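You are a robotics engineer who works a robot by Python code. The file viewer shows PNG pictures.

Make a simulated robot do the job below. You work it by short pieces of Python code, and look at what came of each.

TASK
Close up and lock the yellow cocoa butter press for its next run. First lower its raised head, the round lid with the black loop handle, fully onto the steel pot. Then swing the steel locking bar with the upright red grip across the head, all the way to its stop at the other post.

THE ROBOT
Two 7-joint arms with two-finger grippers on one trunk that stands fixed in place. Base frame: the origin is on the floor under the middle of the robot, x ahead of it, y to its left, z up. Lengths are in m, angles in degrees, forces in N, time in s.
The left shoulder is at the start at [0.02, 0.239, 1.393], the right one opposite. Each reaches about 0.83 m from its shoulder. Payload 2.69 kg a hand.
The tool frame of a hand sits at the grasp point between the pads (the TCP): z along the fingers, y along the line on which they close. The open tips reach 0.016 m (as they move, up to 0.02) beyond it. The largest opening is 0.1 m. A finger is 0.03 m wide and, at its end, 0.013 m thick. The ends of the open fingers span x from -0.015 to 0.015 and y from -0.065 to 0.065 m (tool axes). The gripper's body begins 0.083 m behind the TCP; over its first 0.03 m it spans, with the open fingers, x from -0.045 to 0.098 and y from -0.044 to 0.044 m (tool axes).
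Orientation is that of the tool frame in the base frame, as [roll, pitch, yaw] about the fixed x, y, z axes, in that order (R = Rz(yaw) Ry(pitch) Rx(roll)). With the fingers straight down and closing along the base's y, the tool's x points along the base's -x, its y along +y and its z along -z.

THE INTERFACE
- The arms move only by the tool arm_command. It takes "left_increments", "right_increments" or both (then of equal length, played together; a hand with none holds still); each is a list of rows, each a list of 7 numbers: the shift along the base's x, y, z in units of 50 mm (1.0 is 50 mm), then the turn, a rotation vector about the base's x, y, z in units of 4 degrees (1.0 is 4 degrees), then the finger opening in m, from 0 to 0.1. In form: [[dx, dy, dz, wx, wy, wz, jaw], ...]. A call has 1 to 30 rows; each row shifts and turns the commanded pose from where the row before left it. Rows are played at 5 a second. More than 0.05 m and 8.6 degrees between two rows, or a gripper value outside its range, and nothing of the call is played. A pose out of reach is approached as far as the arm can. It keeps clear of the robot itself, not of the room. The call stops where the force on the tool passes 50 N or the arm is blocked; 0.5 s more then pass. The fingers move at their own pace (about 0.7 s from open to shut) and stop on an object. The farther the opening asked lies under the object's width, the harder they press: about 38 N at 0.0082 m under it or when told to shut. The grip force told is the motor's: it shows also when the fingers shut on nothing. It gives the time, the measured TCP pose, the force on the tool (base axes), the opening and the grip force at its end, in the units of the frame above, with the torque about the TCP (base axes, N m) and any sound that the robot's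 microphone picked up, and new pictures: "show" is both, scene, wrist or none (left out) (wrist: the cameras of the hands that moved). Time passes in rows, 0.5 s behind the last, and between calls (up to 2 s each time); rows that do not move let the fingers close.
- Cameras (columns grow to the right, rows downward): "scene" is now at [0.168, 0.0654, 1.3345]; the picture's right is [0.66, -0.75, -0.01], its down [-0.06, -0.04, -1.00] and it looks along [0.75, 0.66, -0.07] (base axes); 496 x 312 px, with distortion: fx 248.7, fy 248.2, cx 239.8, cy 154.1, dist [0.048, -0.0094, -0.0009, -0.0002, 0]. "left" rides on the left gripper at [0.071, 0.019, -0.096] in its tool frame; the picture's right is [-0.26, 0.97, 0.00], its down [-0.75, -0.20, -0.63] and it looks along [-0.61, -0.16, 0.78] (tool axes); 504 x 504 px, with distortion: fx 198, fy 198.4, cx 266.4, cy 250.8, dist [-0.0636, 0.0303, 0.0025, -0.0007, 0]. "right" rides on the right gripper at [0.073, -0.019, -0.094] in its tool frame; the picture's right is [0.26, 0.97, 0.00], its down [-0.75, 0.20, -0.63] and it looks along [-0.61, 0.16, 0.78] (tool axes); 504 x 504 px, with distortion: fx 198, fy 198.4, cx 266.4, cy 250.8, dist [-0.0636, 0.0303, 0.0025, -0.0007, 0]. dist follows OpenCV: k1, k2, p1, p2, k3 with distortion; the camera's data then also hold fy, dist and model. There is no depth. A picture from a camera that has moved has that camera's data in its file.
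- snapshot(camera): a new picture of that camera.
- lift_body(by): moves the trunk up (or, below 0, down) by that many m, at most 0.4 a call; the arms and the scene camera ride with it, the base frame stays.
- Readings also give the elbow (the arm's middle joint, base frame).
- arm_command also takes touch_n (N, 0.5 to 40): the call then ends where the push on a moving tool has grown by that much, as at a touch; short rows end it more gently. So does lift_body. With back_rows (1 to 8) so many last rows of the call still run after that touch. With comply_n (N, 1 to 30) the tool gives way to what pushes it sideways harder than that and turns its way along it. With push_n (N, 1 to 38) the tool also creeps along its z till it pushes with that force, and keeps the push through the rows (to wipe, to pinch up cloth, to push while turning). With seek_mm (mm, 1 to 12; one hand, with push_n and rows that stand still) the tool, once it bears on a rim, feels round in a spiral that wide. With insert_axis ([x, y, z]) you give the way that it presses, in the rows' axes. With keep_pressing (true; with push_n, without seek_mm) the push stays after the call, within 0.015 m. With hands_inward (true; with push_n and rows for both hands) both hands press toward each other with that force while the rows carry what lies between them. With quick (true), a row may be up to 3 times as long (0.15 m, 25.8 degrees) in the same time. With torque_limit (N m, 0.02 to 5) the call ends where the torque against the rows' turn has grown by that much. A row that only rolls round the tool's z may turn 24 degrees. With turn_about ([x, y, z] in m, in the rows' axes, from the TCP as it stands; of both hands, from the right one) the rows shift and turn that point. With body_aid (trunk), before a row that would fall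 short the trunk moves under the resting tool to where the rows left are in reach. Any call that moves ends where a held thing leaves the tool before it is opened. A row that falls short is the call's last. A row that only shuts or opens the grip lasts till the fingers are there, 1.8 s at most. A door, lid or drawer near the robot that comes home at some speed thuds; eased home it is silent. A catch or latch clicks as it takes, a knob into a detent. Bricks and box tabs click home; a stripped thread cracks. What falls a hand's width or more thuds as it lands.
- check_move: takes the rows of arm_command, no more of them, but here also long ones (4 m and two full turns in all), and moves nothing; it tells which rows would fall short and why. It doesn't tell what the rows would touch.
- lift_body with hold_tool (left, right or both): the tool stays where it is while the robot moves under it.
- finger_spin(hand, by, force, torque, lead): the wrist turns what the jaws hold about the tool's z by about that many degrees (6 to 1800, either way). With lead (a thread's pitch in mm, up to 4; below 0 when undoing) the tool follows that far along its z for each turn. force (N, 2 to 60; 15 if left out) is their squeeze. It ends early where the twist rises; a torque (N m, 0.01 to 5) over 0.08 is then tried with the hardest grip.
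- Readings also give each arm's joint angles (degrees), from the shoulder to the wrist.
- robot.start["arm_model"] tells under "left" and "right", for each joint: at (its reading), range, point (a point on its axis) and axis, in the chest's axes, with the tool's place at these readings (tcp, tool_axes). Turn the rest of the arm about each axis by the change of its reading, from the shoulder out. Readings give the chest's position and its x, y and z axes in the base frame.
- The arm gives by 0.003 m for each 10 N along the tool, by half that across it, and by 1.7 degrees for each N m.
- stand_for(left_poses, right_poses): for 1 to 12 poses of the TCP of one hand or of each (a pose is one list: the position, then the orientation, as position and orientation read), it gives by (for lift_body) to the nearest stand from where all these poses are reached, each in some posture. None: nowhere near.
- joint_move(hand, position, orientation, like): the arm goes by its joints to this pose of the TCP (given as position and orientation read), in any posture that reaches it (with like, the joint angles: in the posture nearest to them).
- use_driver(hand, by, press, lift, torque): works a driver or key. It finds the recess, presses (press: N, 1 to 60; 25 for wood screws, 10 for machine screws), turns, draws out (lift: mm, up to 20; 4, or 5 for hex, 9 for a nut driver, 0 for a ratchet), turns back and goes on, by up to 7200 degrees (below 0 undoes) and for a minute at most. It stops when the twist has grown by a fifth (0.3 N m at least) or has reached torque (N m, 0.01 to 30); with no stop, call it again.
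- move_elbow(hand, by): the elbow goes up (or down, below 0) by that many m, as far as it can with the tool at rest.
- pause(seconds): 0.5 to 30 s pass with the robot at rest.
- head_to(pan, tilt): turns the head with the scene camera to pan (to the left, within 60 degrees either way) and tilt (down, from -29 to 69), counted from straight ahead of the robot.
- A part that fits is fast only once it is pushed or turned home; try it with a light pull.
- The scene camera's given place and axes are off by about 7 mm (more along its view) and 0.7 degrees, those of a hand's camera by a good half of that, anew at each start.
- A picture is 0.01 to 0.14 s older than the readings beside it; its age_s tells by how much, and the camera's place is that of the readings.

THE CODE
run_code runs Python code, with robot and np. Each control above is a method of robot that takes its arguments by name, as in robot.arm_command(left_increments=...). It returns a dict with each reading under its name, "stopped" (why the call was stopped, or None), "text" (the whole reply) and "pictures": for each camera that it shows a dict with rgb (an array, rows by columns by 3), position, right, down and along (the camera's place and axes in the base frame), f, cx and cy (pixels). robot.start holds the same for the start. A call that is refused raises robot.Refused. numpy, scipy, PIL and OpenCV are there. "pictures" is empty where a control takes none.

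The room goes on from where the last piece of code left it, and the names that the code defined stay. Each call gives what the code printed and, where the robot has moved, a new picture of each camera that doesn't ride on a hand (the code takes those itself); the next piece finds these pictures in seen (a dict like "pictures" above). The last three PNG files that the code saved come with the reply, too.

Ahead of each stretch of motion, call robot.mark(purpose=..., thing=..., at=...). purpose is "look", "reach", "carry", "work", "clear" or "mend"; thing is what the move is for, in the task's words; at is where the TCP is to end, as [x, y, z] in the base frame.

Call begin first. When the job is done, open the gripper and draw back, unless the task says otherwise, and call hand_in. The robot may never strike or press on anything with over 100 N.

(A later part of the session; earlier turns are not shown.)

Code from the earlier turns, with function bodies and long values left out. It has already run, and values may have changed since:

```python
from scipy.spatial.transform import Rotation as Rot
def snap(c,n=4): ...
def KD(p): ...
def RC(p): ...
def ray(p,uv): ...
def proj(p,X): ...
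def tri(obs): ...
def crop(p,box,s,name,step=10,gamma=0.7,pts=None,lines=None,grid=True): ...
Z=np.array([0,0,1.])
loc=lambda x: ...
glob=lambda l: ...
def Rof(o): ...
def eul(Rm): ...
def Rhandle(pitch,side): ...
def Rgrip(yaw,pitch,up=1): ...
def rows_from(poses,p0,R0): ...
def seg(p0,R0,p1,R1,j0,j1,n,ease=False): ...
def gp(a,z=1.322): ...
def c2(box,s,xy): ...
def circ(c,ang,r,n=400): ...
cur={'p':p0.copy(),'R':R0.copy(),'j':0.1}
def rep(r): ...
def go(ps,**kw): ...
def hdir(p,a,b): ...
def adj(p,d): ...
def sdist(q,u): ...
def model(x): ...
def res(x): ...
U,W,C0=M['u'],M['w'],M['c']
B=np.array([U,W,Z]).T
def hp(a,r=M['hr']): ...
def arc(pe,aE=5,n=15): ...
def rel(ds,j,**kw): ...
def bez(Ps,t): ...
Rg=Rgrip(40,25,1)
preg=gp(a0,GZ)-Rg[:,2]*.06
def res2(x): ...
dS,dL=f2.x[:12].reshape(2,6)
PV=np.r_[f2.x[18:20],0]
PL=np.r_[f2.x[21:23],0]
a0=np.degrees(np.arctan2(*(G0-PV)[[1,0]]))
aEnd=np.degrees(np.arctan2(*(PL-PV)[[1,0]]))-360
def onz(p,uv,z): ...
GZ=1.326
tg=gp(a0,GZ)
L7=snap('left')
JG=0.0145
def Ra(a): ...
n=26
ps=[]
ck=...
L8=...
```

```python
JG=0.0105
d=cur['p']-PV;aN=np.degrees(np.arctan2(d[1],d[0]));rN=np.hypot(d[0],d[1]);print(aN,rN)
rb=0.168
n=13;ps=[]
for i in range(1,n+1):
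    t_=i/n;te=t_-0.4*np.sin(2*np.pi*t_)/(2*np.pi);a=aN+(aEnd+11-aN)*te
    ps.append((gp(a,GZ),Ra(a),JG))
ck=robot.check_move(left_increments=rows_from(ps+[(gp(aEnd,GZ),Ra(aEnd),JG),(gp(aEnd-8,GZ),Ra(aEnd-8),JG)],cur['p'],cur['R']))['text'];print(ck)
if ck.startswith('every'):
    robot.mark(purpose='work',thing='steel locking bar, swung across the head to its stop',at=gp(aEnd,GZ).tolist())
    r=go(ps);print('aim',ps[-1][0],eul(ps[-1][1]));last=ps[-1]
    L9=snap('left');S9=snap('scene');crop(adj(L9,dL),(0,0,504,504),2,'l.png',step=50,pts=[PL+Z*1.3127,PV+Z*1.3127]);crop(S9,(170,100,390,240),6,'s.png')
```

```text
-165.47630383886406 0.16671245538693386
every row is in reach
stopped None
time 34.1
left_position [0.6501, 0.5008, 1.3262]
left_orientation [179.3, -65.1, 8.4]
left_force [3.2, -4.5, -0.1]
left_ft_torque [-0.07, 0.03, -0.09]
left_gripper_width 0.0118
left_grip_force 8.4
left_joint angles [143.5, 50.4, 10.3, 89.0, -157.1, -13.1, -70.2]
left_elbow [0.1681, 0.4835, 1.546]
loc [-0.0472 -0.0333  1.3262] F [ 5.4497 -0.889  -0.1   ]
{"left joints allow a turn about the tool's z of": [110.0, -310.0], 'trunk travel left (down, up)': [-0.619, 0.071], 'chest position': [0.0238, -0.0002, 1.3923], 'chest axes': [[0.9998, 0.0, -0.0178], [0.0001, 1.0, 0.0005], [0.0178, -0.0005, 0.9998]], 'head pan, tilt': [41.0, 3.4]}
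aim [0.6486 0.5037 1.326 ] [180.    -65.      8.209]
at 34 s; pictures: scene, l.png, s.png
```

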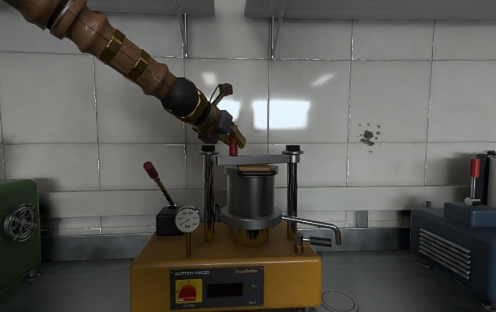

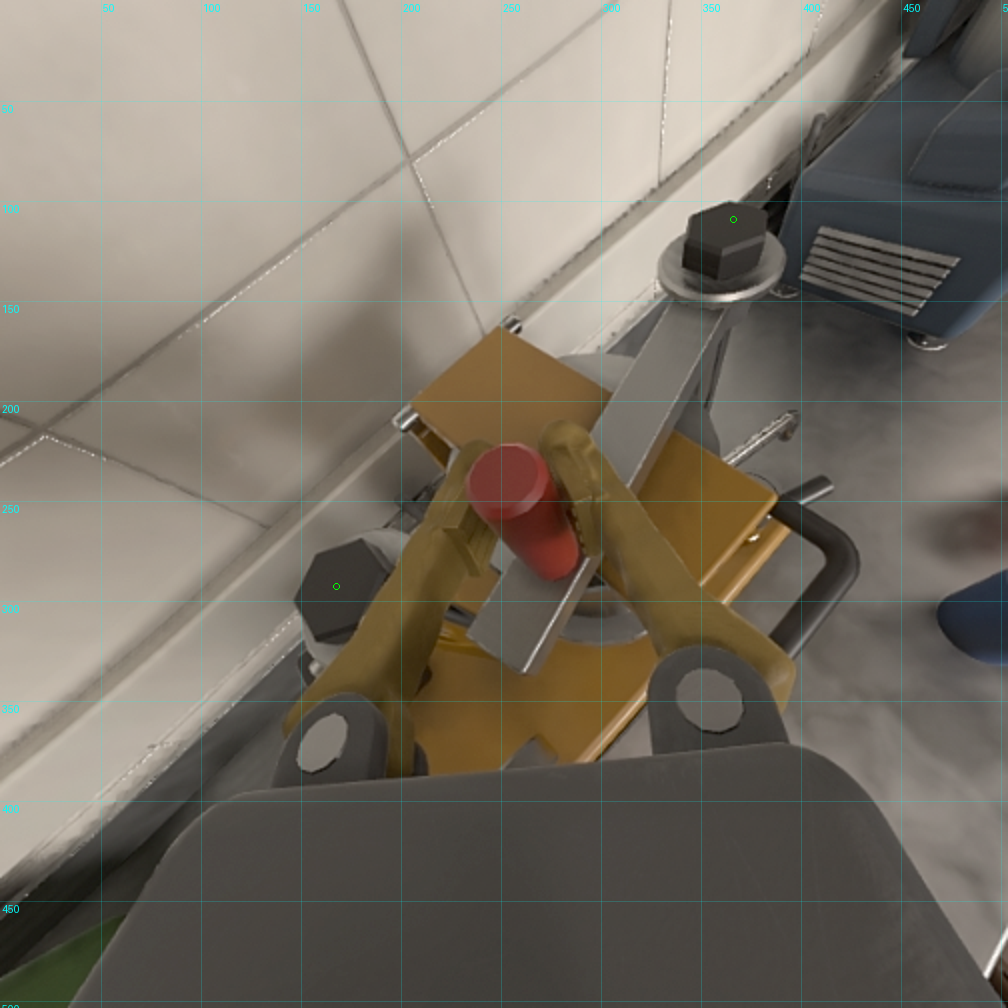

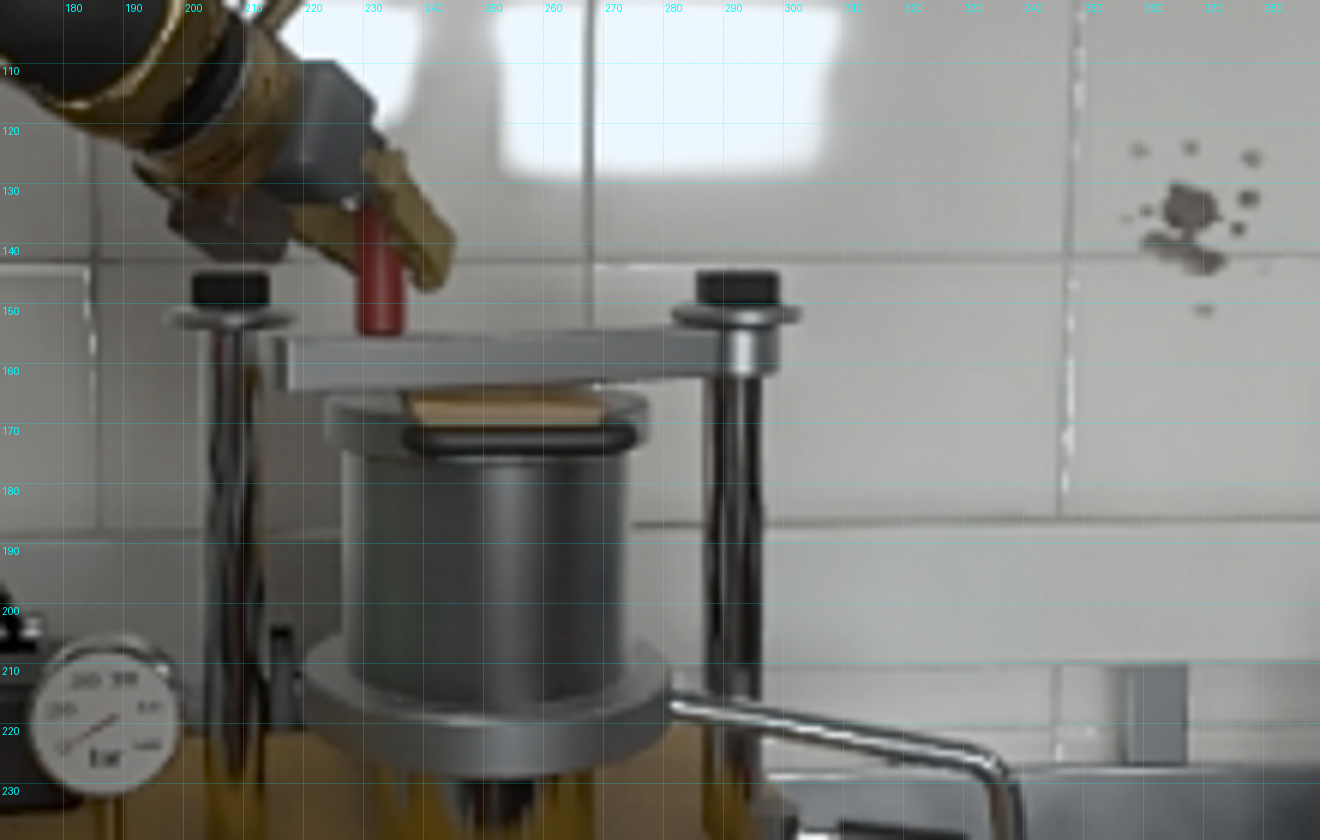

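```python
g=onz(adj(L9,dL),(253,238.5),1.3532);d=g-PV;aG=np.degrees(np.arctan2(d[1],d[0]))-360;print(g,aG,aG-aEnd,np.hypot(d[0],d[1]))
pm,Rm=cur['p'].copy(),cur['R'].copy()
cur['p']=(pm+last[0])/2
def turn(da,p,Rm,j=0.):
    Q=Rot.from_euler('z',-da,degrees=True).as_matrix();return (PV+Q@(p-PV),Q@Rm,j)
ps=[turn(1.25*i,pm,Rm) for i in range(1,17)]
ck=robot.check_move(left_increments=rows_from(ps,cur['p'],cur['R']))['text'];print(ck)
if ck.startswith('every'):
    robot.mark(purpose='work',thing='steel locking bar, swung to its stop at the other post',at=turn(aG-aEnd,pm,Rm)[0].tolist())
    r=go(ps,touch_n=10)
    L10=snap('left');S10=snap('scene');crop(adj(L10,dL),(0,0,504,504),2,'l.png',step=50,lines=[[PL+Z*1.2897,(PL+PV)/2+Z*1.2897,PV+Z*1.2897]]);crop(S10,(170,100,390,240),6,'s.png')
```

```text
[0.6392 0.4977 1.3532] -210.75976238570345 14.393191071098784 0.17265335387452085
every row is in reach
stopped stopped in row 15 (left hand): the force on the tool changed by as much as was asked; the commanded pose now lies on the row's line, as far along as the tool got
time 37.6
left_position [0.6757, 0.5306, 1.3261]
left_orientation [178.9, -65.0, -8.7]
left_force [-0.9, -1.9, 1.7]
left_ft_torque [-0.03, 0.05, -0.32]
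left_gripper_width 0.0107
left_grip_force 37.9
left_joint angles [132.1, 49.0, 10.5, 64.6, -141.6, 21.7, -90.7]
left_elbow [0.1972, 0.4786, 1.5178]
loc [-0.0504  0.0058  1.3261] F [ 0.7181 -1.9759  1.7   ]
{"left joints allow a turn about the tool's z of": [90.0, -270.0], 'trunk travel left (down, up)': [-0.619, 0.071], 'chest position': [0.0237, -0.0014, 1.3921], 'chest axes': [[0.9999, 0.0, -0.0168], [0.0001, 1.0, 0.0007], [0.0168, -0.0008, 0.9999]], 'head pan, tilt': [41.0, 3.4], 'stopped in row 15 (left hand)': "the force on the tool changed by as much as was asked; the commanded pose now lies on the row's line, as far along as the tool got"}
at 38 s; pictures: scene, l.png, s.png
```

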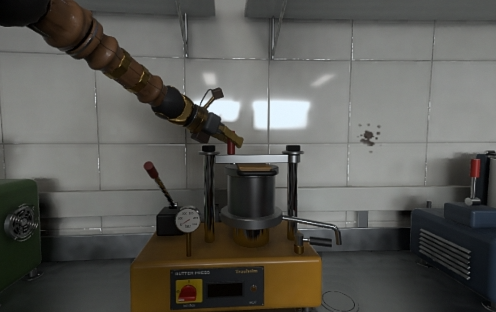

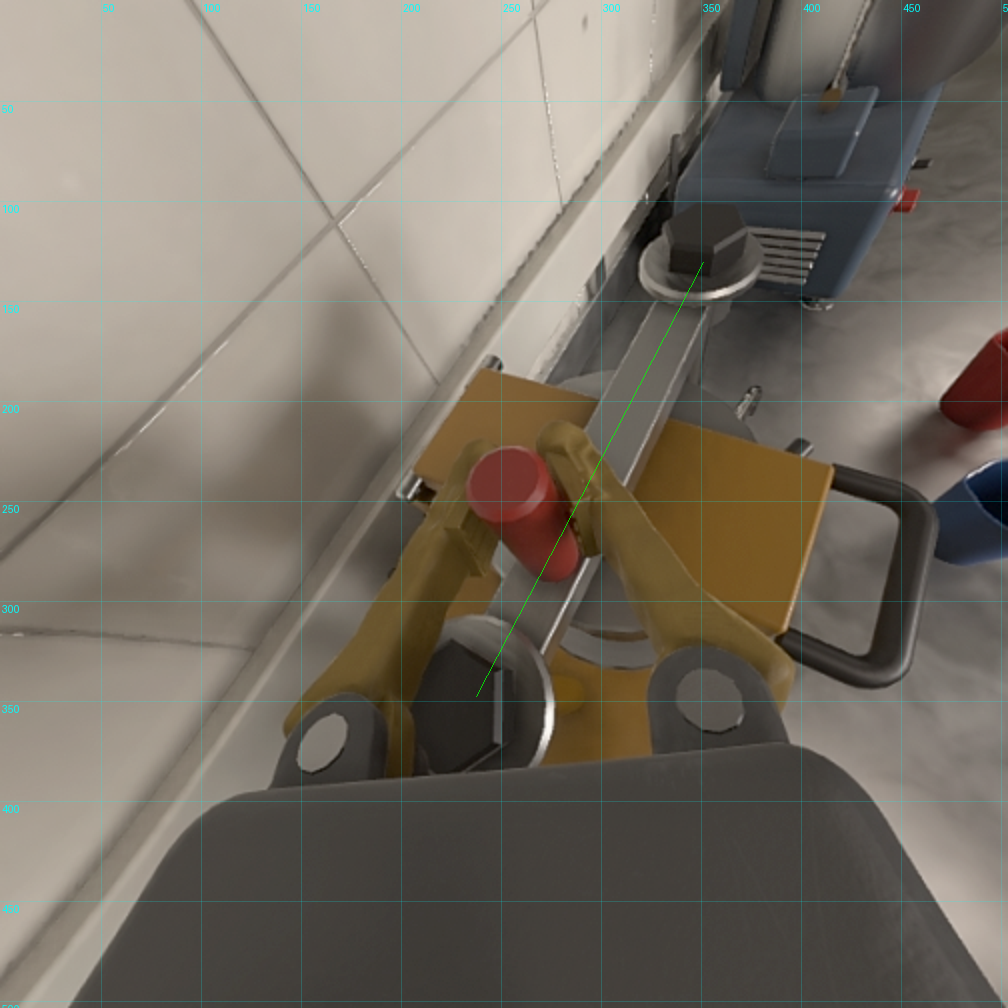

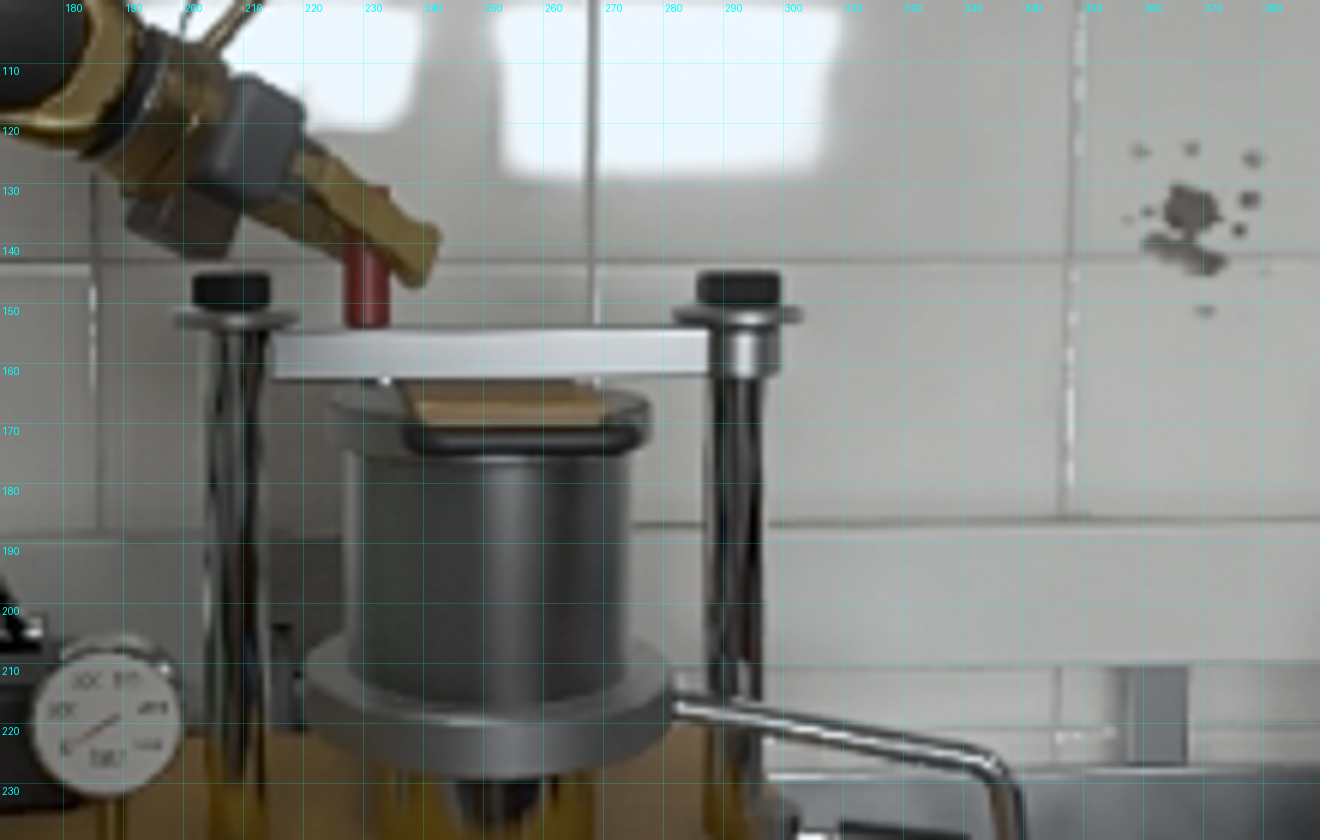

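```python
robot.mark(purpose='work',thing='steel locking bar, pressed home against its stop',at=(cur['p']+W*.001).tolist())
pstop=cur['p'].copy()
r=rel([W*.002]*3,0.0)
print('moved',(cur['p']-pstop)@B)
L11=snap('left');S11=snap('scene')
def redtop(p):
    a=p['rgb'].astype(int);m=(a[...,0]-a[...,1]>45)&(a[...,0]>1.9*a[...,1])&(abs(a[...,1]-a[...,2])<18);m[:200]=0;m[310:]=0;m[:,:220]=0;m[:,300:]=0
    v,u=np.nonzero(m);return u.min(),u.max(),v.min(),v.max()
for p in (L9,L10,L11):
    b=redtop(p);g=onz(adj(p,dL),(b[0]+19.5,b[2]+17),1.3532);d=g-PV;print(b,g,np.degrees(np.arctan2(d[1],d[0]))-360-aEnd)
crop(adj(L11,dL),(170,80,420,400),4,'l.png',step=50,lines=[[PL+Z*1.2897,(PL+PV)/2+Z*1.2897,PV+Z*1.2897]],pts=[PL+Z*1.3127,PV+Z*1.3127])
```

```text
stopped None
time 38.6
left_position [0.6758, 0.5305, 1.3261]
left_orientation [179.0, -64.9, -9.4]
left_force [-10.7, -12.2, 0.2]
left_ft_torque [-0.2, 0.05, -0.07]
left_gripper_width 0.0107
left_grip_force 38.0
left_joint angles [131.3, 48.6, 10.4, 63.2, -141.5, 22.9, -90.5]
left_elbow [0.2039, 0.4778, 1.5147]
loc [-0.0503  0.0058  1.3261] F [  1.1504 -16.1866   0.2   ]
{"left joints allow a turn about the tool's z of": [90.0, -270.0], 'trunk travel left (down, up)': [-0.619, 0.071], 'chest position': [0.0224, -0.0018, 1.3924], 'chest axes': [[0.9999, 0.0, -0.0156], [0.0001, 1.0, 0.0018], [0.0156, -0.0018, 0.9999]], 'head pan, tilt': [41.0, 3.4]}
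moved [0.0001 0.     0.    ]
(np.int64(235), np.int64(288), np.int64(223), np.int64(288)) [0.6383 0.4969 1.3532] 14.776680395333841
(np.int64(234), np.int64(288), np.int64(224), np.int64(288)) [0.6626 0.5327 1.3532] 0.532605295868791
(np.int64(234), np.int64(288), np.int64(224), np.int64(288)) [0.665  0.5328 1.3532] -0.04692168731685342
at 39 s; pictures: scene, l.png
```

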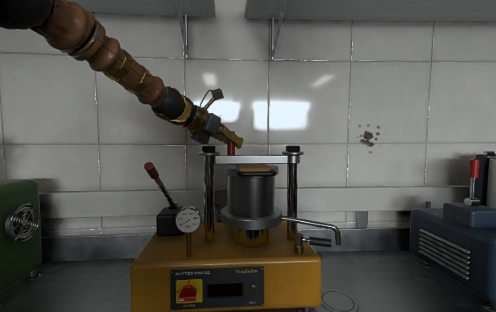

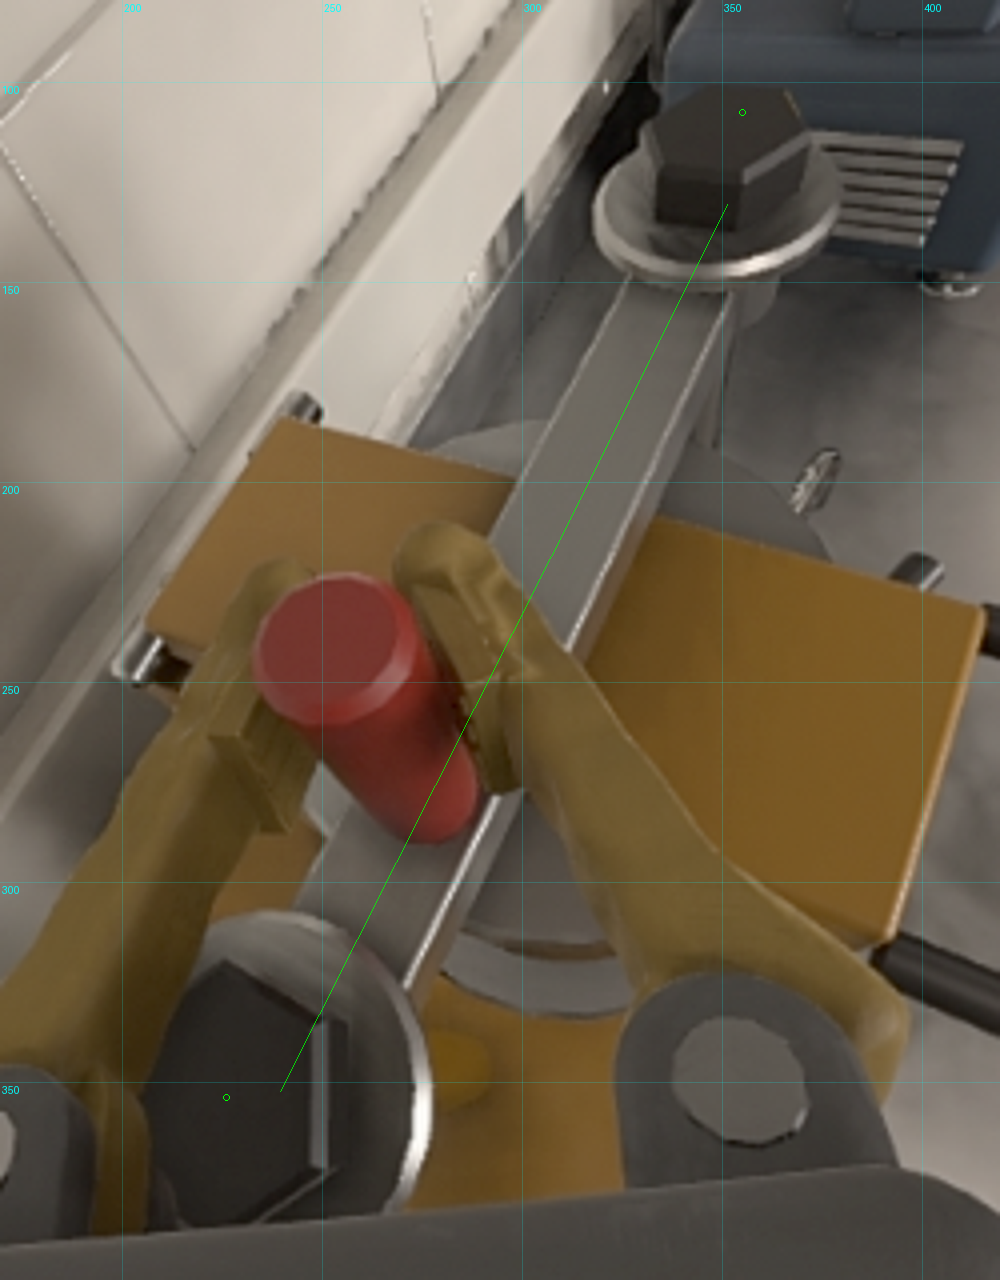

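```python
pe,Re=cur['p'].copy(),cur['R'].copy();hb=Re[:,2].copy();hb[2]=0;hb/=np.linalg.norm(hb)
q0=pe-W*.004;qe=q0+Z*.12-hb*.10
ps=[(pe-W*.002,Re,.065),(q0,Re,.065),(q0,Re,.065)]
n=8
for i in range(1,n+1):
    t_=i/n;te=t_-0.6*np.sin(2*np.pi*t_)/(2*np.pi)
    ps.append((bez([q0,q0+Z*.075-hb*.015,qe],te),Re,.065+.035*t_))
ck=robot.check_move(left_increments=rows_from(ps,pe,Re))['text'];print(ck)
if ck.startswith('every'):
    robot.mark(purpose='clear',thing='red grip of the locking bar',at=qe.tolist())
    r=go(ps)
    L12=snap('left');S12=snap('scene');crop(adj(L12,dL),(100,40,420,330),4,'l.png',grid=False,lines=[[PL+Z*1.2897,(PL+PV)/2+Z*1.2897,PV+Z*1.2897]],pts=[PL+Z*1.3127,PV+Z*1.3127,gp(aEnd,1.3532)]);crop(S12,(120,100,390,312),5,'s.png',grid=False)
```

```text
every row is in reach
stopped None
time 42.0
left_position [0.578, 0.5542, 1.4468]
left_orientation [179.6, -64.8, -9.4]
left_force [0.0, -0.4, -0.3]
left_ft_torque [0.02, 0.0, -0.01]
left_gripper_width 0.0999
left_grip_force 0.1
left_joint angles [164.9, 40.9, -19.9, 80.0, -137.8, 30.6, -86.8]
left_elbow [0.1093, 0.4582, 1.6164]
loc [-0.1359 -0.047   1.4468] F [ 0.2844 -0.2813 -0.3   ]
{"left joints allow a turn about the tool's z of": [100.0, -270.0], 'trunk travel left (down, up)': [-0.619, 0.071], 'chest position': [0.025, -0.001, 1.3919], 'chest axes': [[0.9999, -0.0001, -0.0172], [0.0001, 1.0, -0.0001], [0.0172, 0.0001, 0.9999]], 'head pan, tilt': [41.0, 3.4]}
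at 42 s; pictures: scene, l.png, s.png
```

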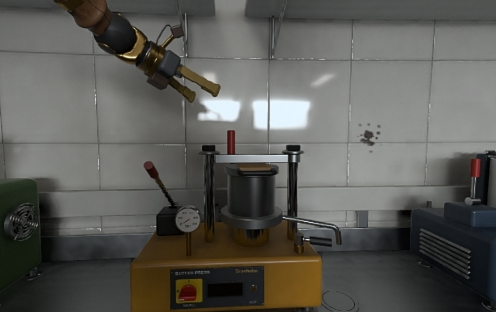

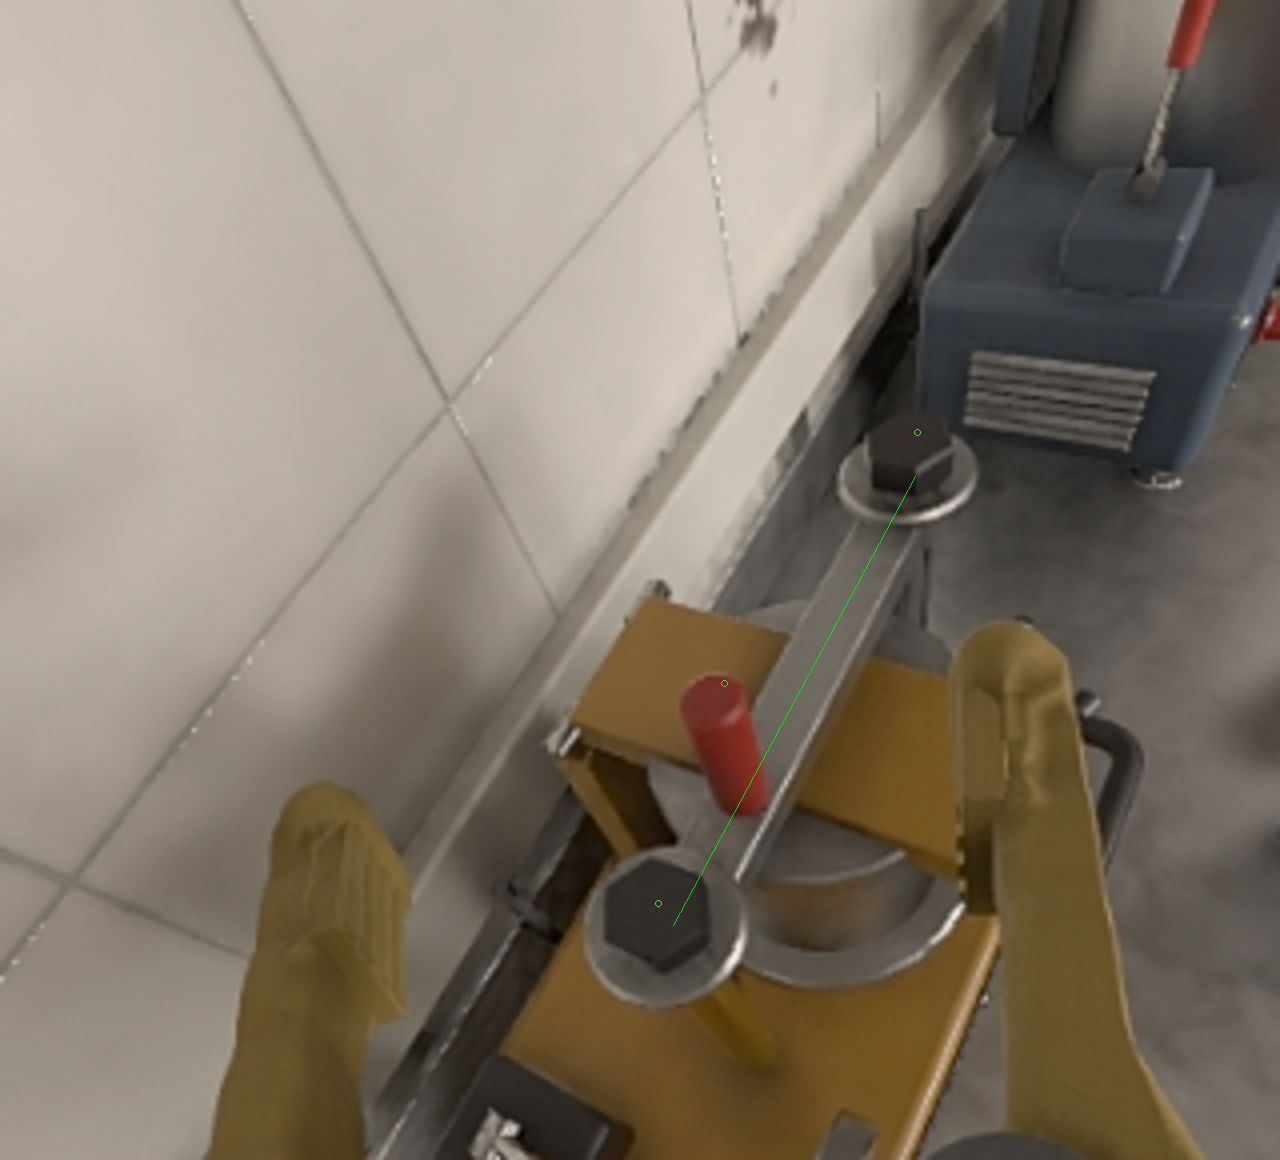

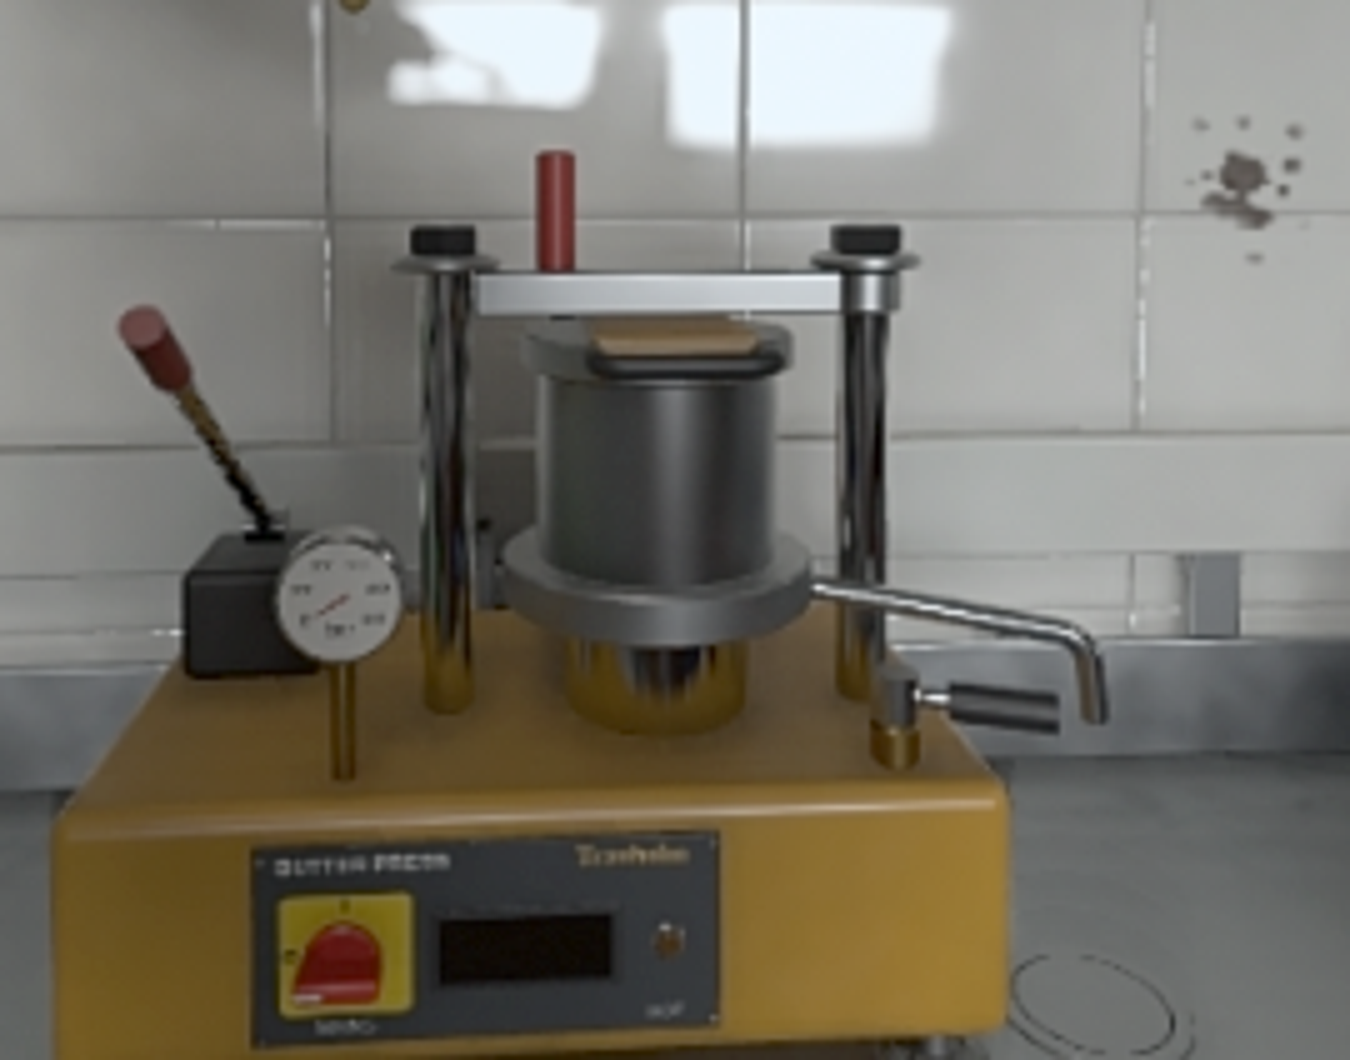

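Request:
hand_in()

```text
Handed in.
```

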